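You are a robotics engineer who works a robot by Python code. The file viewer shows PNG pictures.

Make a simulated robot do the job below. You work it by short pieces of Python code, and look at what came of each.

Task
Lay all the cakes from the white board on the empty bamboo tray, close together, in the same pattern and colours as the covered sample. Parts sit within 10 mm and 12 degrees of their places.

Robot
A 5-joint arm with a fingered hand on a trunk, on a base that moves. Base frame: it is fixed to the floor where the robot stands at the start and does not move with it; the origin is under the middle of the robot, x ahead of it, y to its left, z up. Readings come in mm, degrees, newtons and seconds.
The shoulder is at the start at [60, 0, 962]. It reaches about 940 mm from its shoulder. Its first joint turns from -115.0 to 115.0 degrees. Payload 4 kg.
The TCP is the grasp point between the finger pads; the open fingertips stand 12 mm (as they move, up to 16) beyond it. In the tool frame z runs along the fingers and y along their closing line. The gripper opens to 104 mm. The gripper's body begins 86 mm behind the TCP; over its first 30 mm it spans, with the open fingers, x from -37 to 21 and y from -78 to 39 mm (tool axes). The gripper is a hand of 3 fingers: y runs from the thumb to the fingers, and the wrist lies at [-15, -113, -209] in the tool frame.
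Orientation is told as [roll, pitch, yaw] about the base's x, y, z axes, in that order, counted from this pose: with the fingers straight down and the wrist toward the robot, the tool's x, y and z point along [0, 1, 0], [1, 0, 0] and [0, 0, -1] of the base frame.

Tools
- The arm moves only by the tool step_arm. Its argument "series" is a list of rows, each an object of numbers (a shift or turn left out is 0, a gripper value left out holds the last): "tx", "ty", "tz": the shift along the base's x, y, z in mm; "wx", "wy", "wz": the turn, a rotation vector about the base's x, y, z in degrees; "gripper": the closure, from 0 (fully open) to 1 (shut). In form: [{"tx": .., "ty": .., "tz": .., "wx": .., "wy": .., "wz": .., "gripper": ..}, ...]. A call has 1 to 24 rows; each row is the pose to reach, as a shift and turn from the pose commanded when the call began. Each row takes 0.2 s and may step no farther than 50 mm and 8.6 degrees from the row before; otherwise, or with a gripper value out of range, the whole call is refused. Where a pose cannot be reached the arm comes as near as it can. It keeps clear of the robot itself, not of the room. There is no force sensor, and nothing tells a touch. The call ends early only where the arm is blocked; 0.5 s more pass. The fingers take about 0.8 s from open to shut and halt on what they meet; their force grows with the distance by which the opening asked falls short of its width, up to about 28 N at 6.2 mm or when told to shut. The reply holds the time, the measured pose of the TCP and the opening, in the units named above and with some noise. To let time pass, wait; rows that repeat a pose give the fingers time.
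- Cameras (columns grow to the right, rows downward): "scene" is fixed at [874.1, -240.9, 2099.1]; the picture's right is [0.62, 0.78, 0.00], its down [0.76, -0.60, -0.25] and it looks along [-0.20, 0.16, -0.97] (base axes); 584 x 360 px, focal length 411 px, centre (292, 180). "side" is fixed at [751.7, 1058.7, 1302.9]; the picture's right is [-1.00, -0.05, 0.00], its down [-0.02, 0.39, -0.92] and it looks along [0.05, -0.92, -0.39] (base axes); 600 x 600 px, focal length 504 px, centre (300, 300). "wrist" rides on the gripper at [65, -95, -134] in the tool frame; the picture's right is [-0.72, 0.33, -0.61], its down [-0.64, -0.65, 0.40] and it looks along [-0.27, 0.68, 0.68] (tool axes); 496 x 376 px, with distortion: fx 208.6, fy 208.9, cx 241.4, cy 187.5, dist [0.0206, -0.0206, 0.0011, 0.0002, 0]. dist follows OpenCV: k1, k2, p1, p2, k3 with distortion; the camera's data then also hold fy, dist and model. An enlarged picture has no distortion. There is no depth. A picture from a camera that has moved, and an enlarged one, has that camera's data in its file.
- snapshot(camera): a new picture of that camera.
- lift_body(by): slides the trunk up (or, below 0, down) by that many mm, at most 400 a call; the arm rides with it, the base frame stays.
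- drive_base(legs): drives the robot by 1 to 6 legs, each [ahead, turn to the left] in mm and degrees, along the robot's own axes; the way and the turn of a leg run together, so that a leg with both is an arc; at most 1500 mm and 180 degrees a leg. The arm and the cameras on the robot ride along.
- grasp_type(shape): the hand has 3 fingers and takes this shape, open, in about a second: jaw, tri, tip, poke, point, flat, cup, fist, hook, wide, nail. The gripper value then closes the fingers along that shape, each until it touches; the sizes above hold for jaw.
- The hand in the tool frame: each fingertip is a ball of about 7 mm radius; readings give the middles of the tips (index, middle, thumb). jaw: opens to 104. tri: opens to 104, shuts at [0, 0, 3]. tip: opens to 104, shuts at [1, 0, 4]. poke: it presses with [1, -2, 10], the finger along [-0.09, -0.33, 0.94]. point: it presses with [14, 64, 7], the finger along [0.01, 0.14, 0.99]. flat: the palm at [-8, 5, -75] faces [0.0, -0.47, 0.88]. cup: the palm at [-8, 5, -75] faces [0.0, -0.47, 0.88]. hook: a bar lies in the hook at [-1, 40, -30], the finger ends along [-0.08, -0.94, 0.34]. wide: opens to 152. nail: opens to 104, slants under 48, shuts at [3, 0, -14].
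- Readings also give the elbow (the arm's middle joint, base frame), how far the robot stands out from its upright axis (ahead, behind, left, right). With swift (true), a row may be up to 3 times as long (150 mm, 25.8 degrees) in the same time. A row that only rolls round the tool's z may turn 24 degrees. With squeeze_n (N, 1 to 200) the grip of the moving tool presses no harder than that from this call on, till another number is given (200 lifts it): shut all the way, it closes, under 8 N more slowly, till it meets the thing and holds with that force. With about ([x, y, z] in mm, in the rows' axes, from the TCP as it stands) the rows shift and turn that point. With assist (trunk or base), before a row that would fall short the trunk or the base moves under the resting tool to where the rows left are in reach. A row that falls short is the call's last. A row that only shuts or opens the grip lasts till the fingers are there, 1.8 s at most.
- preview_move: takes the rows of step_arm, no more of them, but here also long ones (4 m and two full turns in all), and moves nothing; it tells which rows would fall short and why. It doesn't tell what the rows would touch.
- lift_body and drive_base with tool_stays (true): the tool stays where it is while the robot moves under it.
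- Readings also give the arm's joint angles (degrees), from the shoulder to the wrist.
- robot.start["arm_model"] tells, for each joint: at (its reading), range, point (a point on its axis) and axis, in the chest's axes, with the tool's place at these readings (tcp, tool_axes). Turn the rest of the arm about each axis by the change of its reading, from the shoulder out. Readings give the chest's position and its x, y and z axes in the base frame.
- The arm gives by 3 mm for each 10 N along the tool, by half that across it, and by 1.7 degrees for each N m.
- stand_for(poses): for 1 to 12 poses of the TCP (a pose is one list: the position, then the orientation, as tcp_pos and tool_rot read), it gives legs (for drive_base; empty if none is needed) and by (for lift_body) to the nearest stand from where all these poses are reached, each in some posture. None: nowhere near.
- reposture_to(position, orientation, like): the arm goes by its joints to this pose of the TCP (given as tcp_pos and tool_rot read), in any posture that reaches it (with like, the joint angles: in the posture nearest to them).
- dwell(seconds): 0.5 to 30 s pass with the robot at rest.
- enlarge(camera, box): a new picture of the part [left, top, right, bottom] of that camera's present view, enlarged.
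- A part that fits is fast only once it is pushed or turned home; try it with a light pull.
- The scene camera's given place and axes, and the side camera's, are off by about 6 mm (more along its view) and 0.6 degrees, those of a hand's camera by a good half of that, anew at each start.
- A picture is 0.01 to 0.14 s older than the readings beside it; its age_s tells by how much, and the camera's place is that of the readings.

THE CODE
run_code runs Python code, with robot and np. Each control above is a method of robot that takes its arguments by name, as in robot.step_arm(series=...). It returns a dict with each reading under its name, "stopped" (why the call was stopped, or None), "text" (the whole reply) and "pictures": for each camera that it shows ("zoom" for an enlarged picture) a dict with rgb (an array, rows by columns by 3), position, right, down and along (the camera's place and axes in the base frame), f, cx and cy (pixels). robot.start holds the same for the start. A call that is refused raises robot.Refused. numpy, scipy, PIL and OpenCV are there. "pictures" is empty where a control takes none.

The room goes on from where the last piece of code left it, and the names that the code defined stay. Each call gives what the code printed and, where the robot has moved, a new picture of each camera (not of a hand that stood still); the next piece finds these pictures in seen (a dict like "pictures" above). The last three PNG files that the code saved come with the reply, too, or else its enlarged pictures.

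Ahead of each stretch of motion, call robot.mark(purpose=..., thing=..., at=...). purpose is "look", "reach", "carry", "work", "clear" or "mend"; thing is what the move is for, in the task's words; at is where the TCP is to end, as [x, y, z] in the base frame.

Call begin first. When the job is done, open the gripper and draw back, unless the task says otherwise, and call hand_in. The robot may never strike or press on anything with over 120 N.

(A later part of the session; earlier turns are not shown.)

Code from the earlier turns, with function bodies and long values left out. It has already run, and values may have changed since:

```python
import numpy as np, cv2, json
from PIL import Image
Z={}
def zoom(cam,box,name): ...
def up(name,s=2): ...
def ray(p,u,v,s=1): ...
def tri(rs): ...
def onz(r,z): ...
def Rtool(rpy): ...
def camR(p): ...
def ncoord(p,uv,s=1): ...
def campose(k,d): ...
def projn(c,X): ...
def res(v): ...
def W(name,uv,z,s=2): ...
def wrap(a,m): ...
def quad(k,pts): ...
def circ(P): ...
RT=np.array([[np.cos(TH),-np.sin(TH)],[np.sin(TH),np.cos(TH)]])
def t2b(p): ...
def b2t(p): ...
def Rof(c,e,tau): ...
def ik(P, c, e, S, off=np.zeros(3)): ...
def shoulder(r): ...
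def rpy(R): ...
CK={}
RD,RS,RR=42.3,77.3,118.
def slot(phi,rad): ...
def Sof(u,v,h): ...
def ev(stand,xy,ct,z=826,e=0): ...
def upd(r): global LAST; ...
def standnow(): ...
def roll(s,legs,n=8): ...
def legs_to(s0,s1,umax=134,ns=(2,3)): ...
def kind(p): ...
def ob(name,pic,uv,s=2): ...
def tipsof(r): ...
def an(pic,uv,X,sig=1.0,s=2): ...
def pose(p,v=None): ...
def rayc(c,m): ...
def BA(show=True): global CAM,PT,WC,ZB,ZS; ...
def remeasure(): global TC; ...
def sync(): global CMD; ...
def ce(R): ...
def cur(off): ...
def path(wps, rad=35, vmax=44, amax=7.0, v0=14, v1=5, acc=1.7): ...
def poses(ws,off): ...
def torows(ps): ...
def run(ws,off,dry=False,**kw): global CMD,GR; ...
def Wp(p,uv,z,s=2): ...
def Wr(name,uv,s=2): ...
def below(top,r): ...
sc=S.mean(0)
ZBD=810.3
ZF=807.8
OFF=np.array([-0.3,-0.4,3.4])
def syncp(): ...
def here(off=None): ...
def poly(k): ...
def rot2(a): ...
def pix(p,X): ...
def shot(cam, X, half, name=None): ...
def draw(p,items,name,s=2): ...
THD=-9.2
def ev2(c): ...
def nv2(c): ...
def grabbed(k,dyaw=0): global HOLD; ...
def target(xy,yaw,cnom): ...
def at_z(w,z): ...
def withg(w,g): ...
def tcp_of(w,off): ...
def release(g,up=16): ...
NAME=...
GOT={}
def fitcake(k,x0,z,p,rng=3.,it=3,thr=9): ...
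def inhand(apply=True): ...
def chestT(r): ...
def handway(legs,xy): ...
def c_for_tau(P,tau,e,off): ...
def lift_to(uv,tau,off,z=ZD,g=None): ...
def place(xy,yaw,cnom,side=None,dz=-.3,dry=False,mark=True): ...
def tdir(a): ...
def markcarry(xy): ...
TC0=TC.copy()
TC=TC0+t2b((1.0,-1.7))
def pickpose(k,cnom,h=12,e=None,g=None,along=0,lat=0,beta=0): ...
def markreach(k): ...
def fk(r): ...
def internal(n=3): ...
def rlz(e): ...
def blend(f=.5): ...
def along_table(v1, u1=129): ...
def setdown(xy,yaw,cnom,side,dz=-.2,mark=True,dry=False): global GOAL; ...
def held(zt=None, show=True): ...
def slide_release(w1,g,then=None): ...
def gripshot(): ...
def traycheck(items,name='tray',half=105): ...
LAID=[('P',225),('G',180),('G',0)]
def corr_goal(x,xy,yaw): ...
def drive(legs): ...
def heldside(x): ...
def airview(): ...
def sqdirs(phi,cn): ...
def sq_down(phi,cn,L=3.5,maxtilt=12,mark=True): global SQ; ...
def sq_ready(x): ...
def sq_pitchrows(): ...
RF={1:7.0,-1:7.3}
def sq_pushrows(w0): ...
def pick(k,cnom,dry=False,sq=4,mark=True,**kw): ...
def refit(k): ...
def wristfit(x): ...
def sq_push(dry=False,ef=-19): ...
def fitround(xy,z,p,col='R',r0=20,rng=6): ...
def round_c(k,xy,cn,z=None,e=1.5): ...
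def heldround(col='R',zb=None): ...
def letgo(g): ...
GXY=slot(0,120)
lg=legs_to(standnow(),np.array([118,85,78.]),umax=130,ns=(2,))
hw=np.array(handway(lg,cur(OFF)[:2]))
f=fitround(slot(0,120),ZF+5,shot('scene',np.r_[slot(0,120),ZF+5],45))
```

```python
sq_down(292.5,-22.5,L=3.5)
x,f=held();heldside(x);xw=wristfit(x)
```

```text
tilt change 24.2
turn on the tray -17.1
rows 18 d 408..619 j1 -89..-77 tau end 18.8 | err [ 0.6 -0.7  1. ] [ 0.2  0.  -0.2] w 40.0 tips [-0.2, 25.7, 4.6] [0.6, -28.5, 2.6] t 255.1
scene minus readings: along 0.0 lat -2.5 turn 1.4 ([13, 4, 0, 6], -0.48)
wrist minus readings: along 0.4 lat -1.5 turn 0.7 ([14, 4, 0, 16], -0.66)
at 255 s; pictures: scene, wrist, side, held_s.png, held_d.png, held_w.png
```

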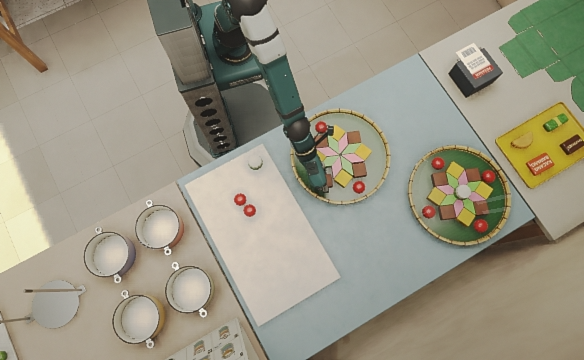

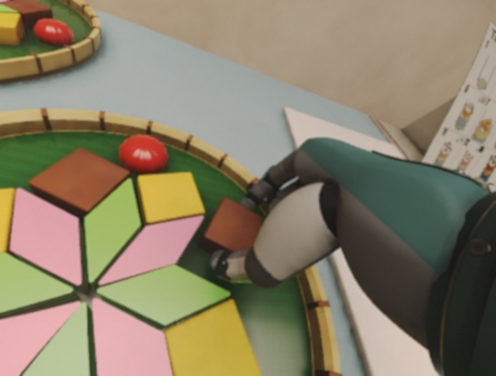

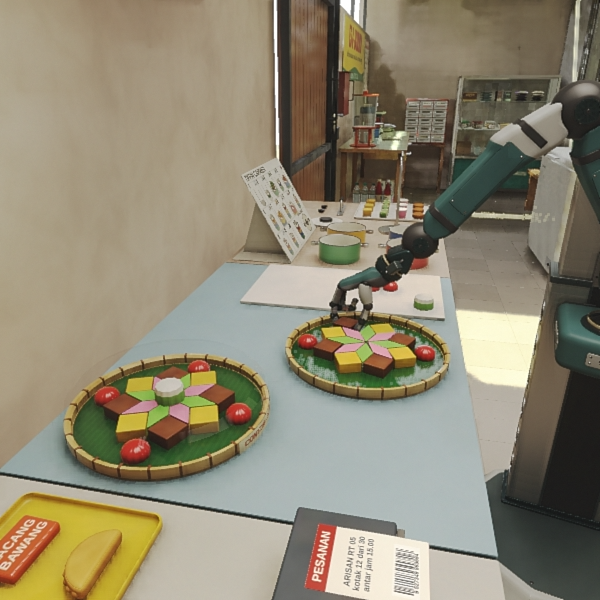

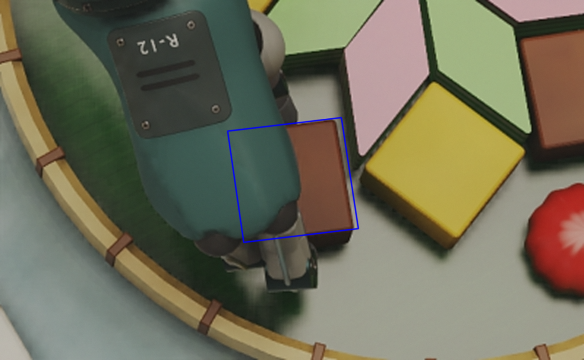

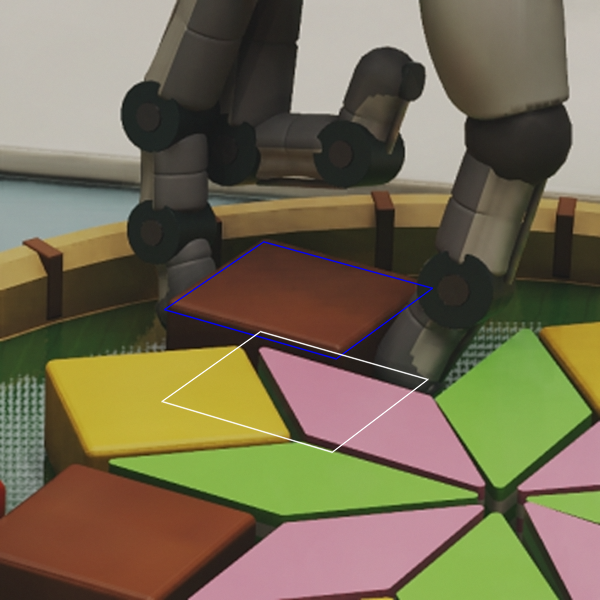

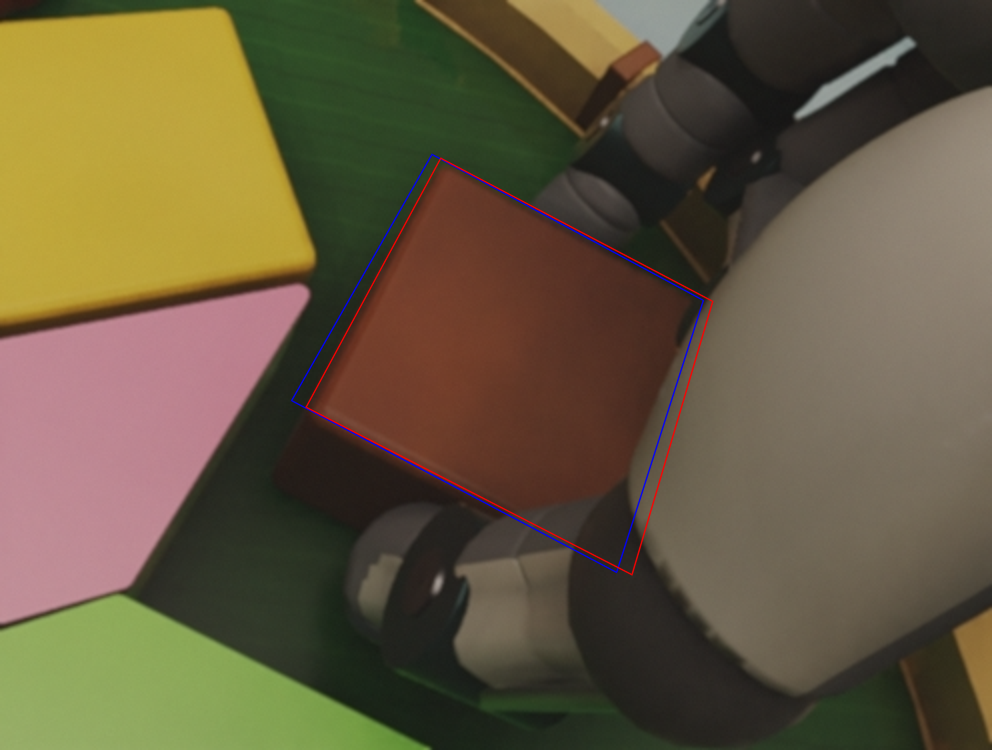

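```python
def sq_pushrows(w0):
    w1=np.array(w0,float);w1[:2]=slot(SQ['phi'],RS)+SQ.get('adj',0)+(21+RF[int(SQ['sa'])])*SQ['da']-SQ['err'][:2]
    ws=path([w0,w1],vmax=6,v0=3,v1=1.2)
    wb=w1.copy();wb[:2]+=4*SQ['da'];wb[2]+=3
    return np.vstack([ws,w1,wb])
SQ['adj']=1.0*SQ['dl']+.5*SQ['da'];SQ['pre']=SQ['pre']+SQ['adj']
sq_ready(.5*f[0]+.5*xw);sq_push()
pick('R2',-39,h=10.9,e=1.5,g=.525,sq=3.5)
traycheck(LAID[-1:]+[('P',315),('G',270),('Y',337.5)],half=140)
```

```text
rows 4 d 407..408 j1 -78..-78 tau end 20.0 | err [ 0.3 -0.4  0.2] [-0.2  0.2  0.1] w 43.3 tips [-1.2, 29.0, 4.4] [0.2, -31.7, 2.8] t 256.8
rows 13 d 429..504 j1 -78..-77 tau end 10.2 | err [-1.  -0.5  0.4] [-0.1  0.1 -0. ] w 45.5 tips [0.6, 30.0, 4.3] [0.2, -31.7, 2.8] t 259.7
rows 17 d 435..491 j1 -104..-77 tau end 9.9 | err [1.  1.  0.9] [ 0.1  0.2 -0. ] w 35.2 tips [0.4, 23.3, 4.2] [-0.1, -26.5, 2.5] t 264.2
{'k': 'R2', 'off': array([ 0.2, -1.1,  3.4]), 'lat': np.float64(-1.8), 'along': np.float64(0.8), 'dyaw': np.float64(48.2), 'h': np.float64(11.9), 'e': np.float64(1.4), 'dist': np.float64(49.8), 'tau': np.float64(9.9)}
B 292.5 radial 1.9 tangential 0.9 turn 0.5 [16, 14, 16, 9]
P 315 radial 0.9 tangential -1.1 turn -1.0 [16, 16, 16, 16]
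G 270 radial -0.3 tangential 0.8 turn 0.7 [16, 16, 16, 16]
Y 337.5 radial 0.8 tangential -2.3 turn -0.7 [16, 16, 16, 16]
at 264 s; pictures: scene, wrist, side, grip.png, tray.png
```

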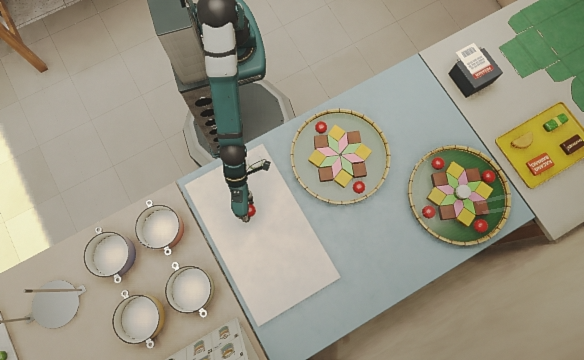

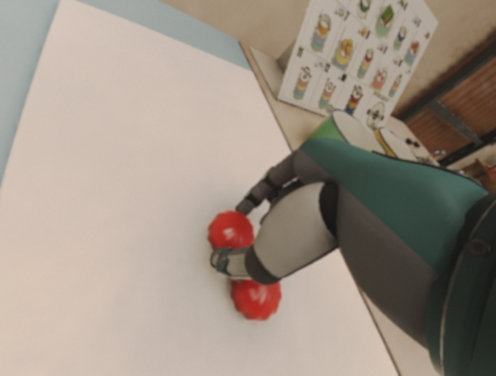

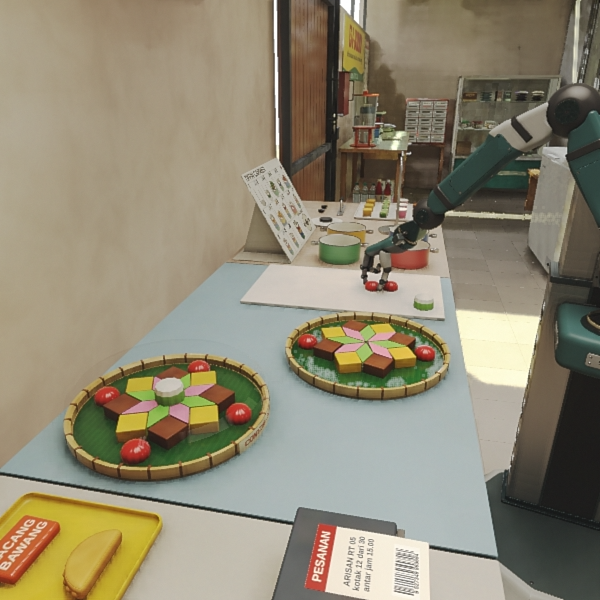

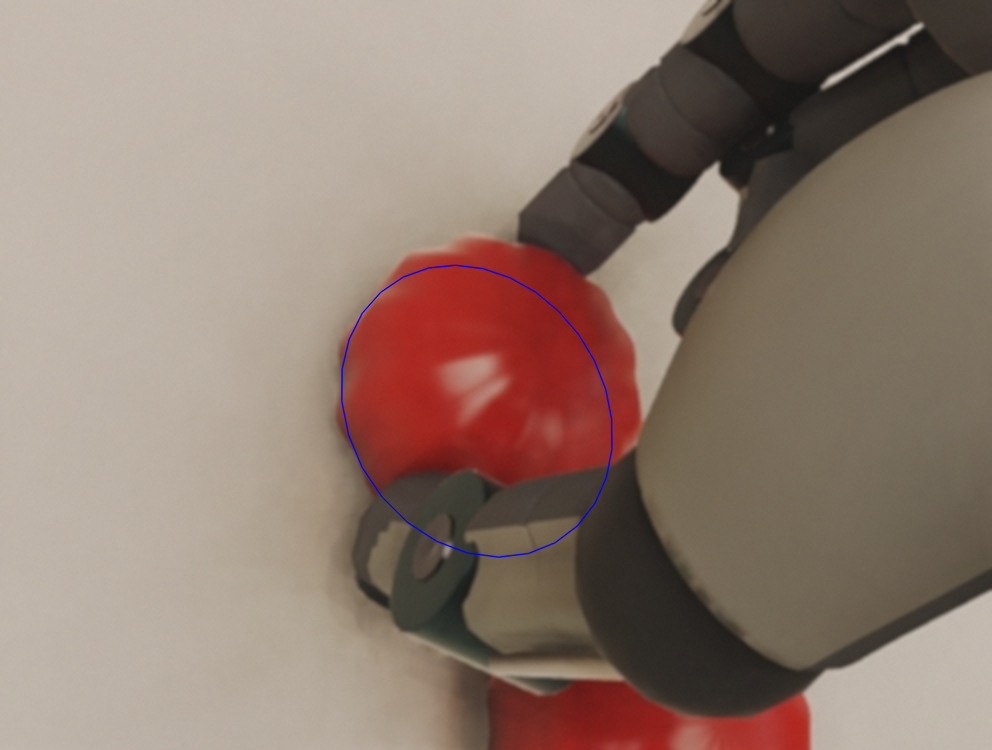

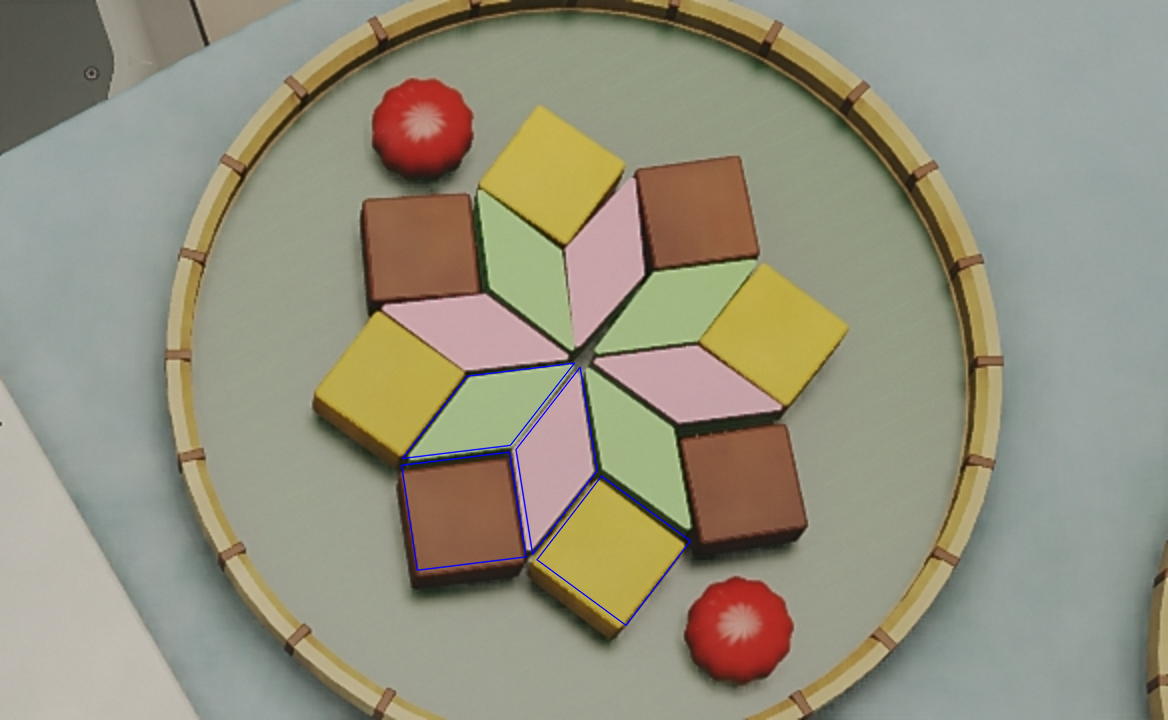

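```python
GXY=slot(90,118.3)
setdown(GXY,None,7,np.zeros(2),dz=-.5)
x=heldround()
```

```text
rows 20 d 392..443 j1 -104..-55 tau end 12.5 | err [0.2 0.6 0.3] [-0.1 -0.1 -0. ] w 36.1 tips [0.4, 23.3, 4.2] [-0.8, -26.7, 3.2] t 268.5
tilt change 2.5 err rlz [0.4 0.6 0.3]
off slot [0.1 0.7] height over floor -0.2
at 269 s; pictures: scene, wrist, side, held_s.png, held_w.png, held_d.png
```

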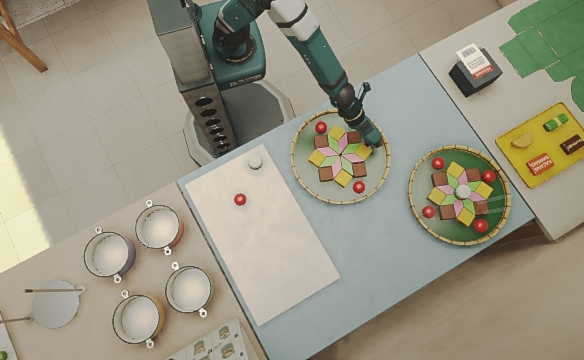

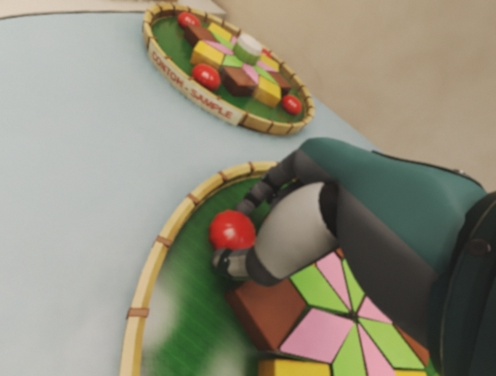

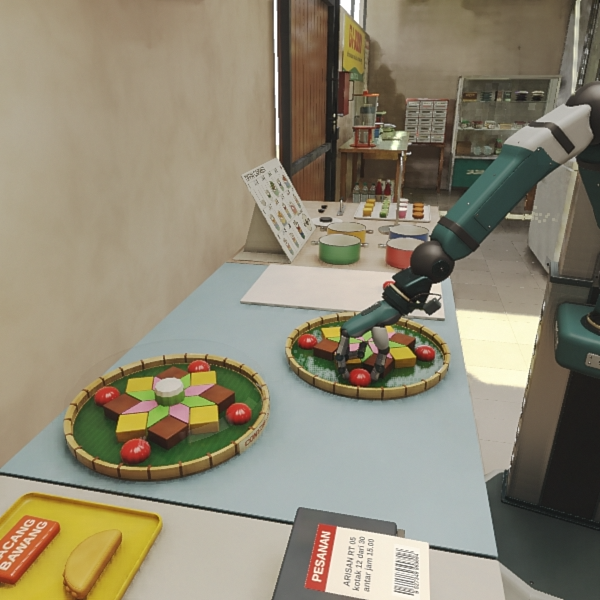

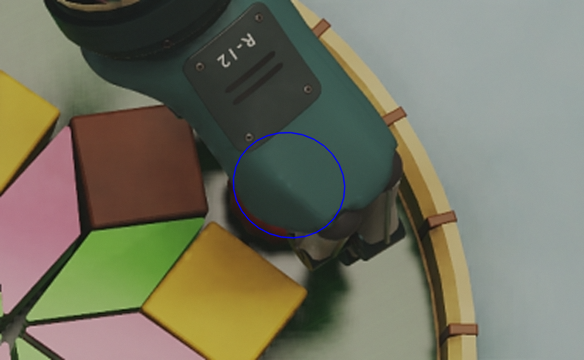

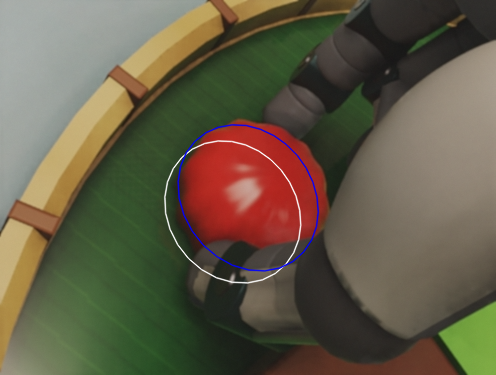

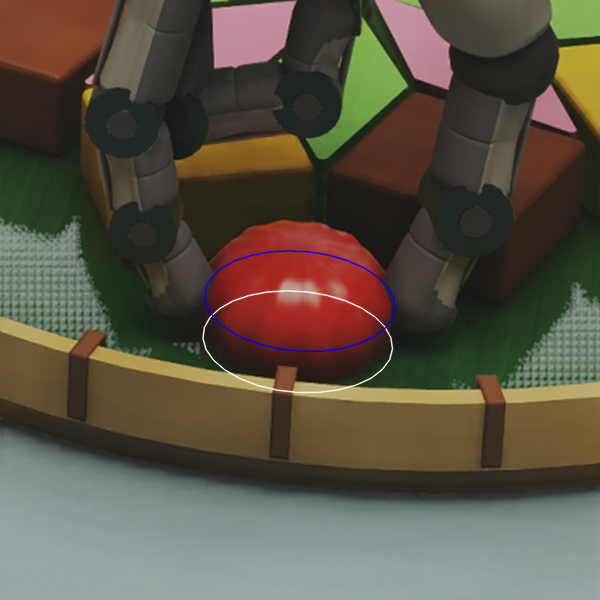

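```python
letgo(.585)
f=fitround(CK['R1'],ZBD+5,shot('scene',np.r_[CK['R1'][:2],ZBD+5],45));print('R1',f,CK['R1']);CK['R1'][:2]=f[0][:2]
c1=round_c('R1',slot(270,118),-3)
pick('R1',c1,h=10.6,e=1.5,g=.52,sq=3.5)
f=fitround(slot(90,118),ZF+5,shot('scene',np.r_[slot(90,118),ZF+5],45));print('red 90',b2t(f[0][:2]-slot(90,118)).round(1),f)
assert 46<HOLD['dist']<54 and abs(HOLD['lat'])<4
GXY=slot(270,118.3)
setdown(GXY,None,-3,np.zeros(2),dz=-.4)
x=heldround()
```

```text
rows 1 d 424..424 j1 -55..-55 tau end 12.5 | err [-0.1 -0.7 -0.8] [-0.1  0.  -0. ] w 42.6 tips [-0.2, 28.1, 3.2] [-0.4, -29.6, 2.8] t 269.7
R1 (array([ 573.22444423, -187.75728548,   19.57742193]), 72) [ 573.21364697 -187.67709718    0.        ]
tau 0.7 pick direction -29.6
rows 22 d 375..431 j1 -107..-55 tau end 0.7 | err [ 1.   0.9 -1.6] [ 0.  -0.1  0. ] w 37.4 tips [0.1, 25.6, 4.8] [-0.1, -26.3, 3.2] t 275.2
{'k': 'R1', 'off': array([0. , 0.2, 4. ]), 'lat': np.float64(-1.6), 'along': np.float64(-0.8), 'dyaw': np.float64(38.8), 'h': np.float64(8.4), 'e': np.float64(1.5), 'dist': np.float64(51.9), 'tau': np.float64(0.8)}
red 90 [-0.4  0.5] (array([681.02209916, 270.99531364,  20.36096987]), 72)
rows 15 d 382..416 j1 -107..-80 tau end 0.8 | err [-0.3 -1.1  0.5] [ 0.1  0.2 -0.1] w 37.0 tips [0.1, 25.6, 4.8] [-0.1, -26.3, 3.2] t 278.5
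tilt change 0.0 err rlz [-0.1 -1.2  0.5]
off slot [-0.1 -1.2] height over floor 0.1
at 278 s; pictures: scene, wrist, side, held_s.png, held_w.png, held_d.png
```

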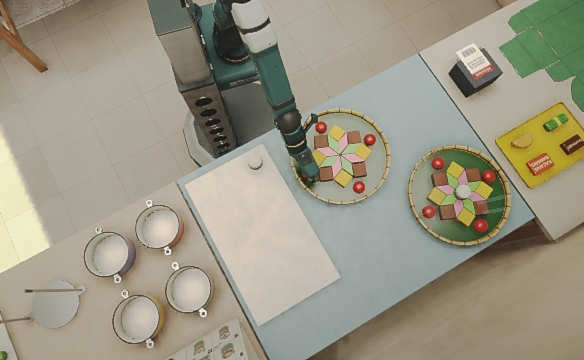

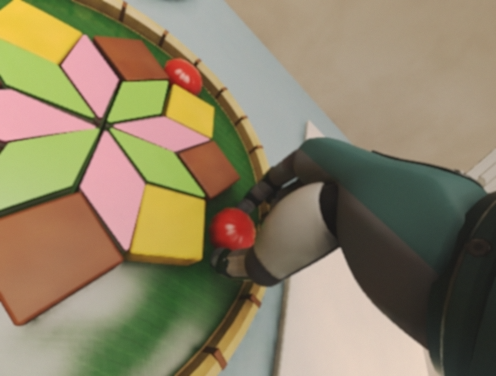

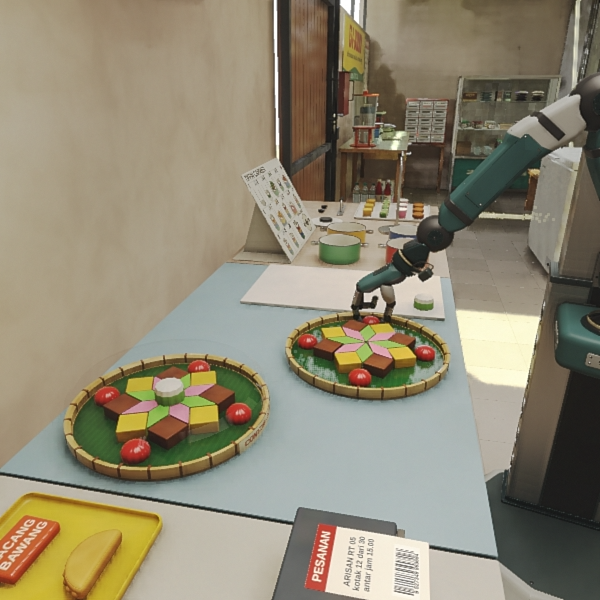

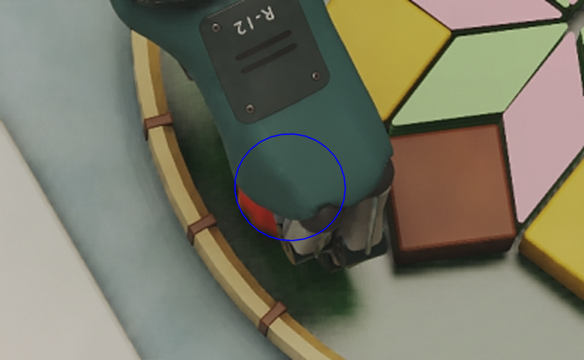

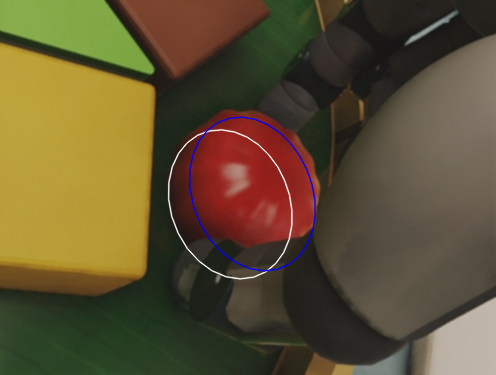

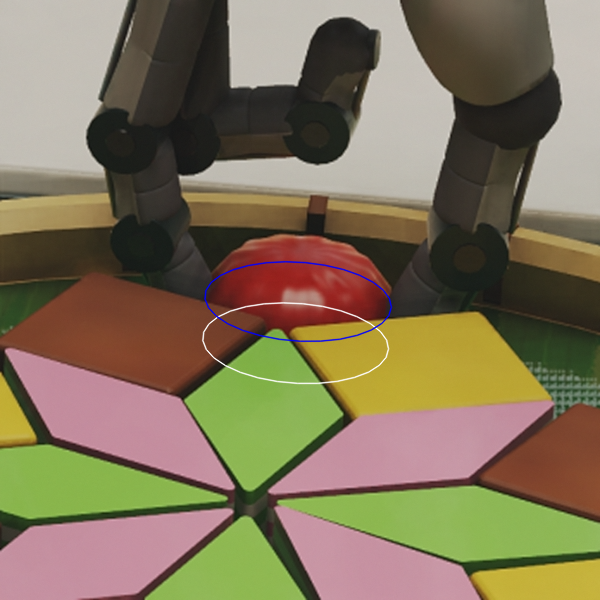

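```python
p=shot('side',np.r_[CK['W'][:2],ZBD+10],45);draw(p,[('W',CK['W'],ZBD,(255,255,255)),('W',CK['W'],ZBD+13,(0,0,255)),('W',CK['W'],ZBD+26,(255,0,0))],'tmp',1)
p=shot('scene',np.r_[CK['W'][:2],ZBD+20],45);draw(p,[('W',CK['W'],ZBD,(0,0,255)),('W',CK['W'],ZBD+26,(255,0,0))],'tmp2',2)
p=shot('scene',np.r_[sc[:2],ZS+20],45);draw(p,[('W',np.r_[sc[:2],0],ZS,(0,0,255)),('W',np.r_[sc[:2],0],ZS+26,(255,0,0))],'tmp3',2)
```

```text
at 278 s; pictures: tmp.png, tmp2.png, tmp3.png
```

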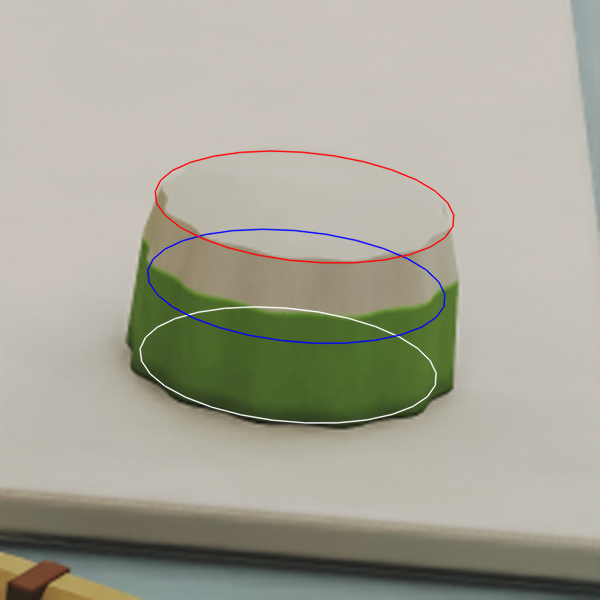

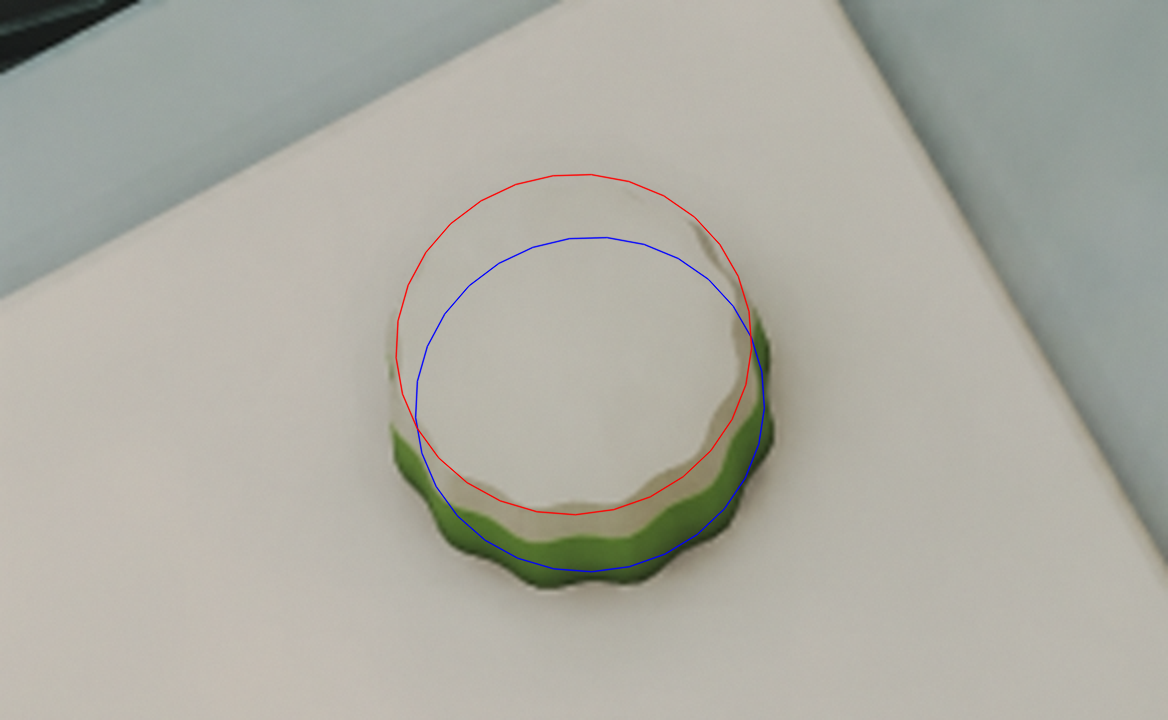

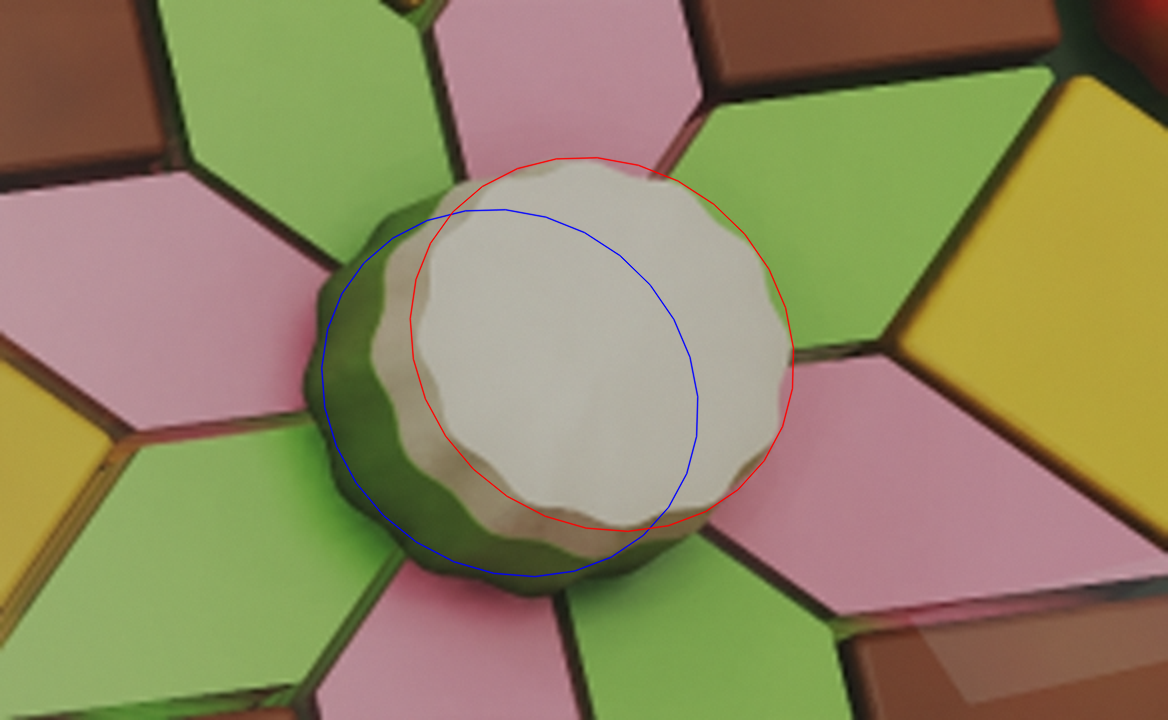

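```python
CK['W'][:2]+=[-.5,-.6]
letgo(.58)
c1=round_c('W',TC,14,z=ZS+13,e=1)
pick('W',c1,h=13.5,e=1,g=.455,sq=4.5)
assert 52<HOLD['dist']<62 and abs(HOLD['lat'])<4
off=HOLD['off'];w0=cur(off);GXY=TC.copy();w1=target(GXY,None,14);w1[2]=ZS+HOLD['h']-.2
robot.mark(purpose='carry',thing=NAME['W'],at=tcp_of(w1,off))
run(path([w0,at_z(w0,882),at_z(w1,882),w1],rad=[28,22],v0=9,v1=1.5),off)
x=heldround('W',ZS)
```

```text
rows 1 d 382..382 j1 -80..-80 tau end 0.8 | err [-0.4 -1.2  0.2] [ 0.1  0.3 -0.1] w 42.7 tips [0.3, 28.2, 4.1] [-0.4, -28.4, 2.1] t 279.6
tau -1.8 pick direction -19.1
rows 15 d 296..393 j1 -99..-80 tau end -1.8 | err [1.3 1.3 1. ] [-0.1 -0.2 -0.1] w 41.6 tips [0.6, 27.2, 3.8] [0.2, -28.7, 3.5] t 283.7
{'k': 'W', 'off': array([ 0.4, -0.2,  3.6]), 'lat': np.float64(-2.4), 'along': np.float64(-0.7), 'dyaw': np.float64(28.4), 'h': np.float64(14.2), 'e': np.float64(1.1), 'dist': np.float64(55.9), 'tau': np.float64(-1.8)}
rows 15 d 297..409 j1 -99..-66 tau end -1.7 | err [-0.5  0.1  0.4] [ 0.1  0.1 -0.1] w 41.4 tips [0.6, 27.2, 3.8] [0.2, -28.7, 3.5] t 287.0
off slot [-0.5  0. ] height over floor 0.2
at 287 s; pictures: scene, wrist, side, held_s.png, held_w.png, held_d.png
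```

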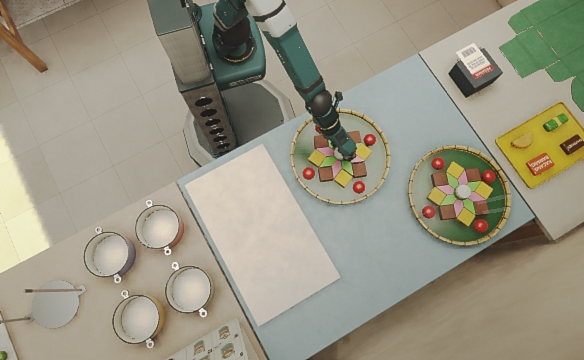

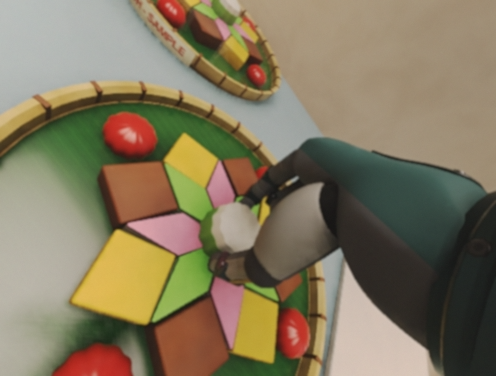

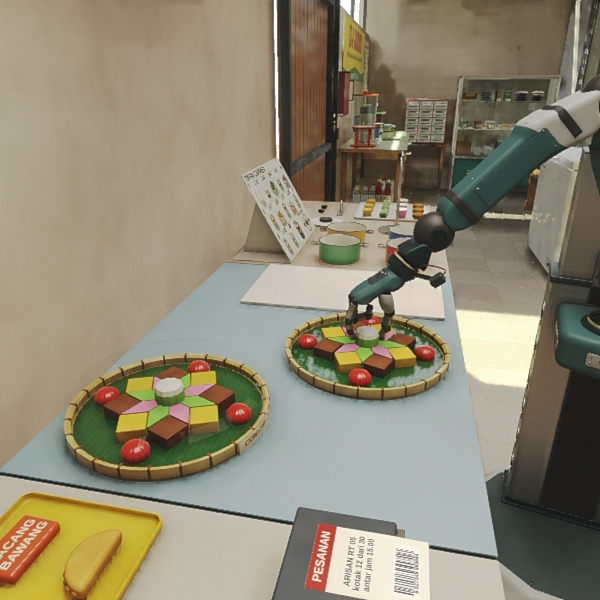

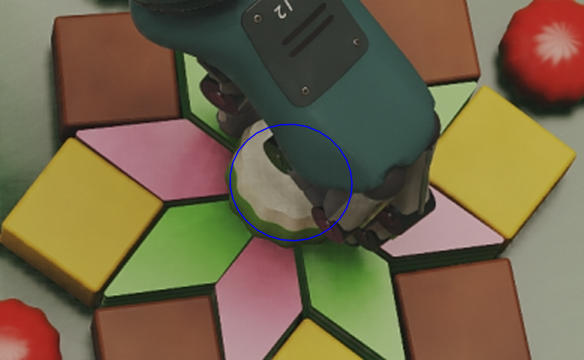

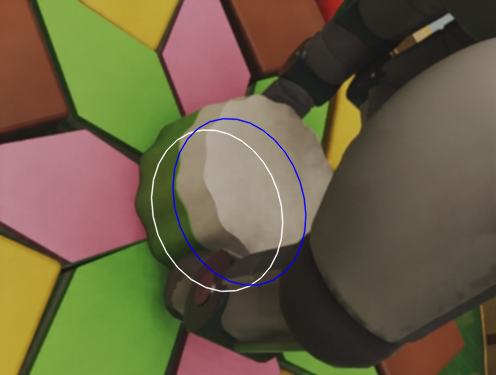

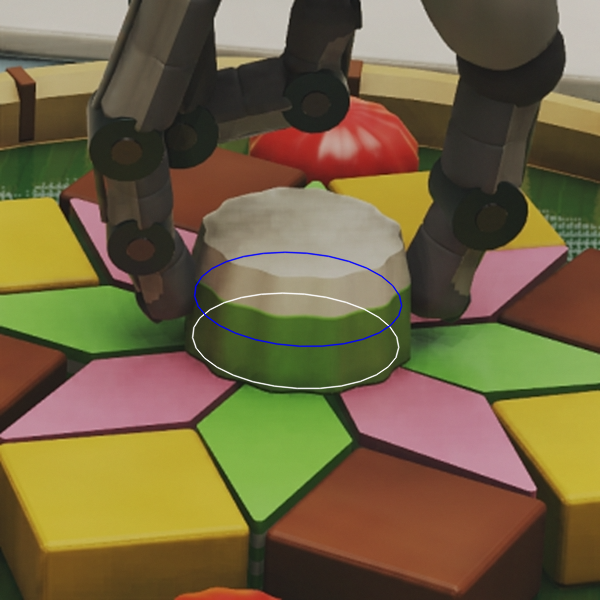

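```python
off=HOLD['off'];w0=cur(off);P=np.r_[t2b((530,10)),985];w1=np.r_[P,c_for_tau(P,0,0,off),0,0]
robot.mark(purpose='clear',thing=NAME['W'],at=tcp_of(w1,off))
wo=withg(w0,.46)
run(np.vstack([wo,path([wo,withg(at_z(wo,925),.4),w1],rad=[40],v0=8,v1=10)]),off)
traycheck(LAID,half=165)
for a in(0,90,180,270):
    f=fitround(slot(a,118),ZF+5,shot('scene',np.r_[slot(a,118),ZF+5],45));print('red',a,b2t(f[0][:2]-slot(a,118)).round(1))
# sample's places (measured radii 41.6 and 76.3) about the tray's own centre
worst=0
for k,phi in LAID:
    e=np.linalg.norm(GOT[phi][:2]-(TC0+(41.6 if k in'PG' else 76.3)*ev2(phi+THD)));worst=max(worst,e)
print('worst distance to the sample layout about the tray centre',round(worst,1))
def topdown(c,p,z,half=170,n=560):
    g=np.linspace(-half,half,n);U,V=np.meshgrid(g,g);q=np.array(c[:2])+np.c_[-V.ravel(),-U.ravel()]@RT.T
    uv=pix(p,np.c_[q,np.full(len(q),z)])-.5
    return cv2.remap(p['rgb'],uv[:,0].reshape(n,n).astype('f4'),uv[:,1].reshape(n,n).astype('f4'),cv2.INTER_CUBIC)
Image.fromarray(np.hstack([topdown(sc,shot('scene',sc,175),ZS),topdown(TC0,shot('scene',np.r_[TC0,ZS],175),ZS)])).save('compare.png')
p=shot('side',np.r_[TC,ZS],120);draw(p,[('W',np.r_[TC,0],ZS+26,(255,0,0))],'tmp',1)
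```

```text
rows 13 d 382..421 j1 -98..-66 tau end 0.0 | err [ 0.2 -0.9  1.2] [-0.2 -0.1  0.1] w 92.8 tips [-0.4, 57.8, 2.0] [-0.8, -58.8, 2.0] t 290.9
P 225 radial 0.1 tangential 0.4 turn -0.5 [16, 8, 8, 16]
G 180 radial -0.2 tangential 0.0 turn -1.6 [16, 8, 5, 16]
G 0 radial -0.8 tangential -0.2 turn 0.2 [16, 8, 9, 16]
P 45 radial -0.4 tangential 0.8 turn 0.4 [16, 6, 7, 16]
G 270 radial -0.1 tangential 0.8 turn 0.9 [16, 8, 9, 16]
G 90 radial 0.5 tangential 0.3 turn 0.4 [16, 4, 6, 16]
P 135 radial -1.2 tangential 0.6 turn -3.5 [15, 4, 3, 16]
P 315 radial 1.0 tangential -1.0 turn -1.3 [16, 8, 10, 16]
Y 157.5 radial -0.5 tangential -0.4 turn 1.0 [16, 16, 16, 16]
Y 67.5 radial -1.0 tangential 0.9 turn -0.5 [16, 16, 16, 16]
Y 337.5 radial 0.7 tangential -2.3 turn -0.8 [16, 16, 16, 16]
Y 247.5 radial -1.5 tangential 0.5 turn 0.5 [16, 16, 16, 16]
B 112.5 radial 0.1 tangential -0.2 turn 0.7 [15, 16, 16, 16]
B 22.5 radial 1.5 tangential -1.9 turn 1.8 [12, 16, 13, 16]
B 202.5 radial -0.1 tangential 1.0 turn -2.7 [13, 14, 10, 14]
B 292.5 radial 2.0 tangential 0.9 turn 1.1 [14, 16, 14, 11]
red 0 [1.6 0.1]
red 90 [-0.4  0.5]
red 180 [-0.  -0.3]
red 270 [-0.7  0. ]
worst distance to the sample layout about the tray centre 5.1
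at 296 s; pictures: scene, wrist, side, tray.png, compare.png, tmp.png
```

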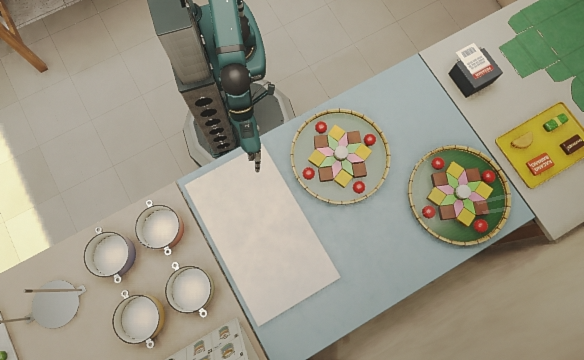

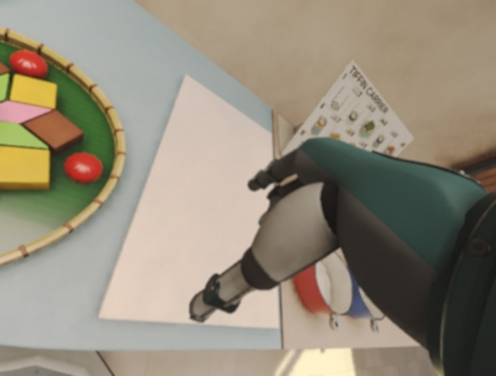

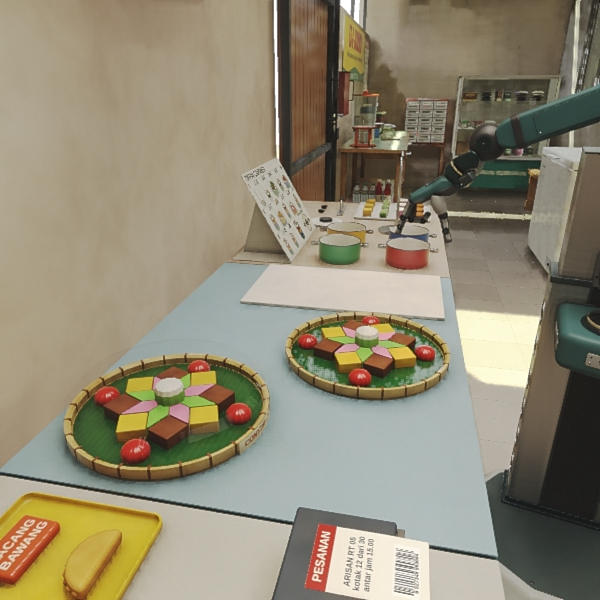

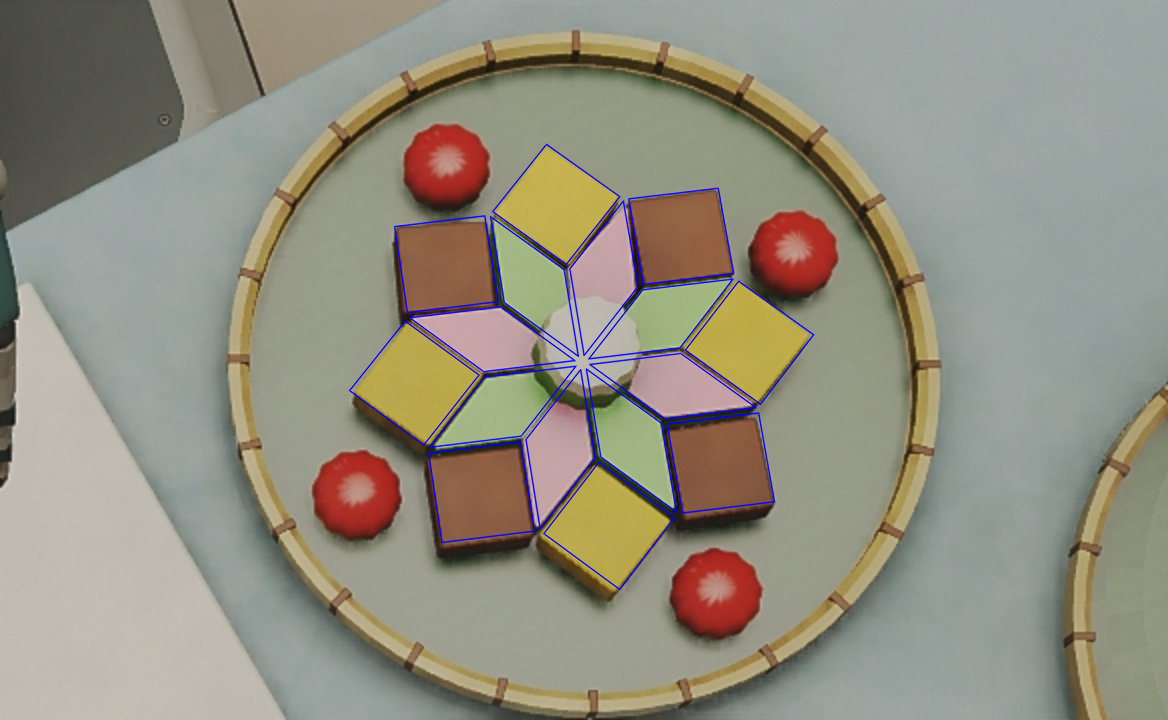

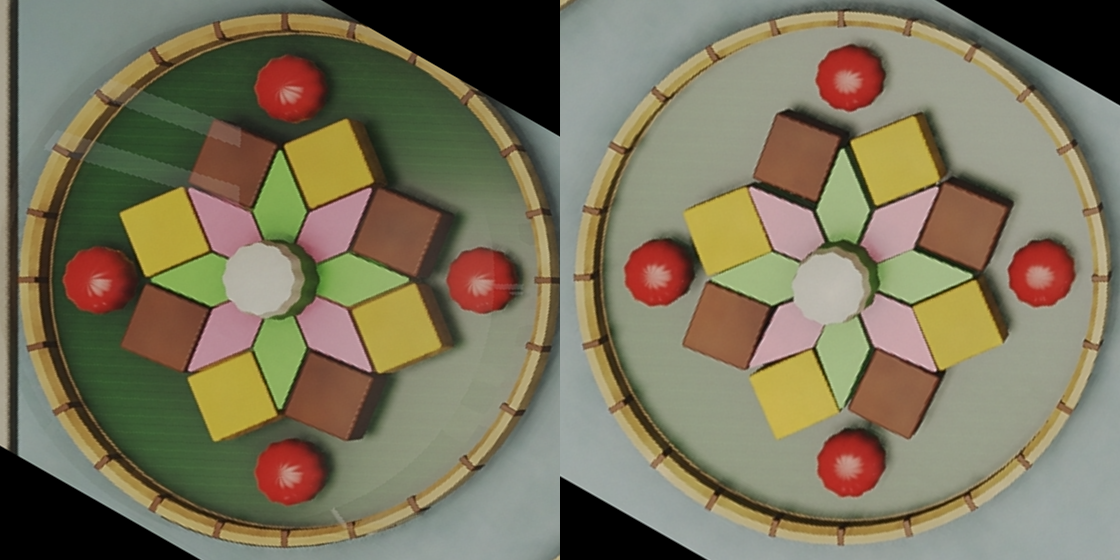

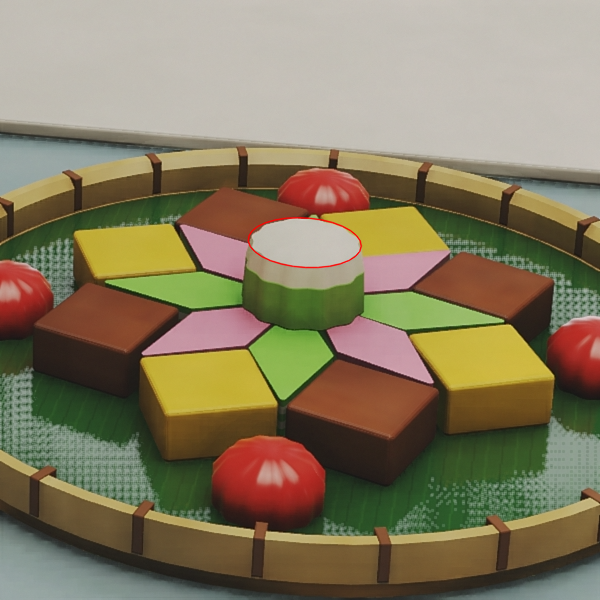

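```python
A=[Wp(Z['d_b2'],u,ZF) for u in[(108,985),(300,985),(487,1014),(668,1062),(828,1132)]]+[Wp(Z['d_b1'],u,ZF) for u in[(1068,993),(897,1029),(753,1087),(640,1162)]]
B=[Wp(Z['s_tray2'],u,ZF) for u in[(580,92),(654,98),(717,123),(776,164),(823,218),(852,279),(510,97),(442,120),(385,160),(342,211)]]
cc=circ(A+B);print(cc,circ(A),circ(B),'pattern centre',TC.round(1))
out=[]
for k,phi in LAID:
    out.append((k,phi,round(float(np.linalg.norm(GOT[phi][:2]-(cc[0]+(41.6 if k in'PG' else 76.3)*ev2(phi+THD)))),1)))
print(out)
for a in(0,90,180,270):
    f=fitround(slot(a,118),ZF+5,shot('scene',np.r_[slot(a,118),ZF+5],45));print('red',a,np.linalg.norm(f[0][:2]-cc[0]-118*ev2(a+THD)).round(1))
a=robot.start['pictures']['scene']['rgb'].astype(int);b=robot.snapshot(camera='scene')['pictures']['scene']['rgb'].astype(int)
Image.fromarray(np.clip(np.abs(a-b)*3,0,255).astype('u1')).resize((1168,720)).save('diff.png')
```

```text
(array([662.2, 156.7]), np.float64(155.1), np.float64(1.03)) (array([661.8, 154.5]), np.float64(153.3), np.float64(0.96)) (array([664. , 155.5]), np.float64(156.7), np.float64(0.8)) pattern centre [662.5 154. ]
[('P', 225, 3.6), ('G', 180, 2.7), ('G', 0, 2.9), ('P', 45, 1.9), ('G', 270, 3.6), ('G', 90, 1.5), ('P', 135, 3.5), ('P', 315, 4.7), ('Y', 157.5, 2.1), ('Y', 67.5, 2.3), ('Y', 337.5, 5.6), ('Y', 247.5, 2.8), ('B', 112.5, 1.6), ('B', 22.5, 5.1), ('B', 202.5, 3.9), ('B', 292.5, 5.8)]
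red 0 3.5
red 90 2.2
red 180 3.0
red 270 2.6
at 299 s; pictures: diff.png
```

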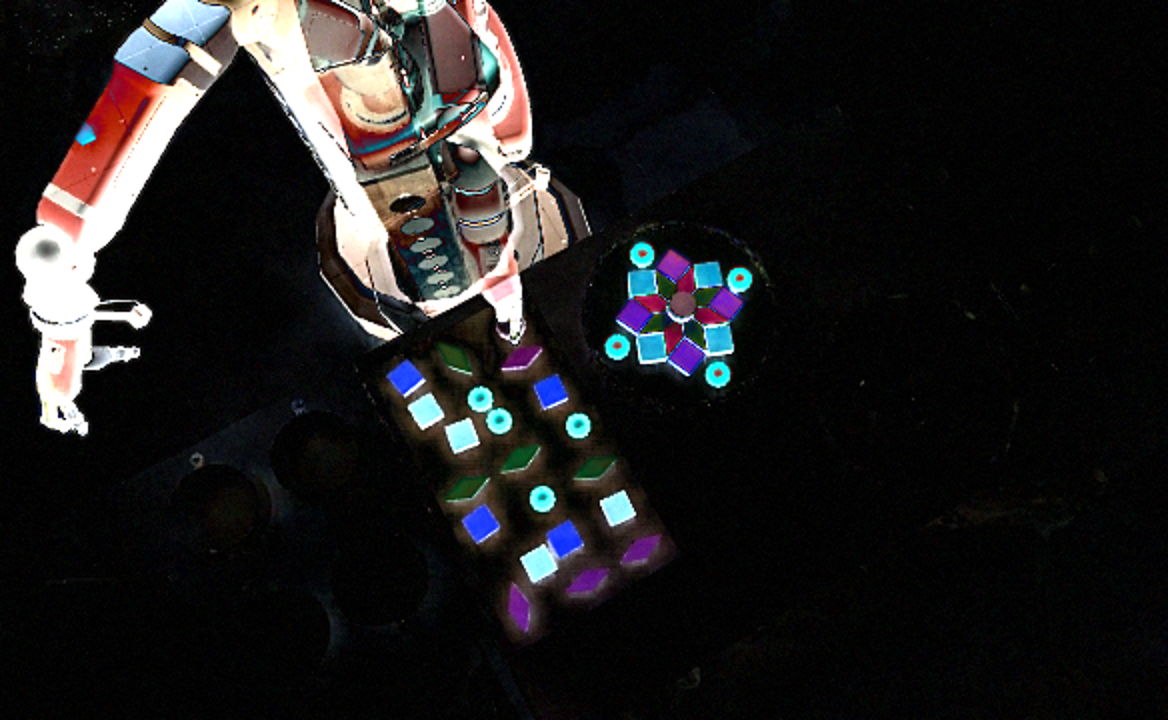

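Request:
hand_in()

```text
Handed in.
```

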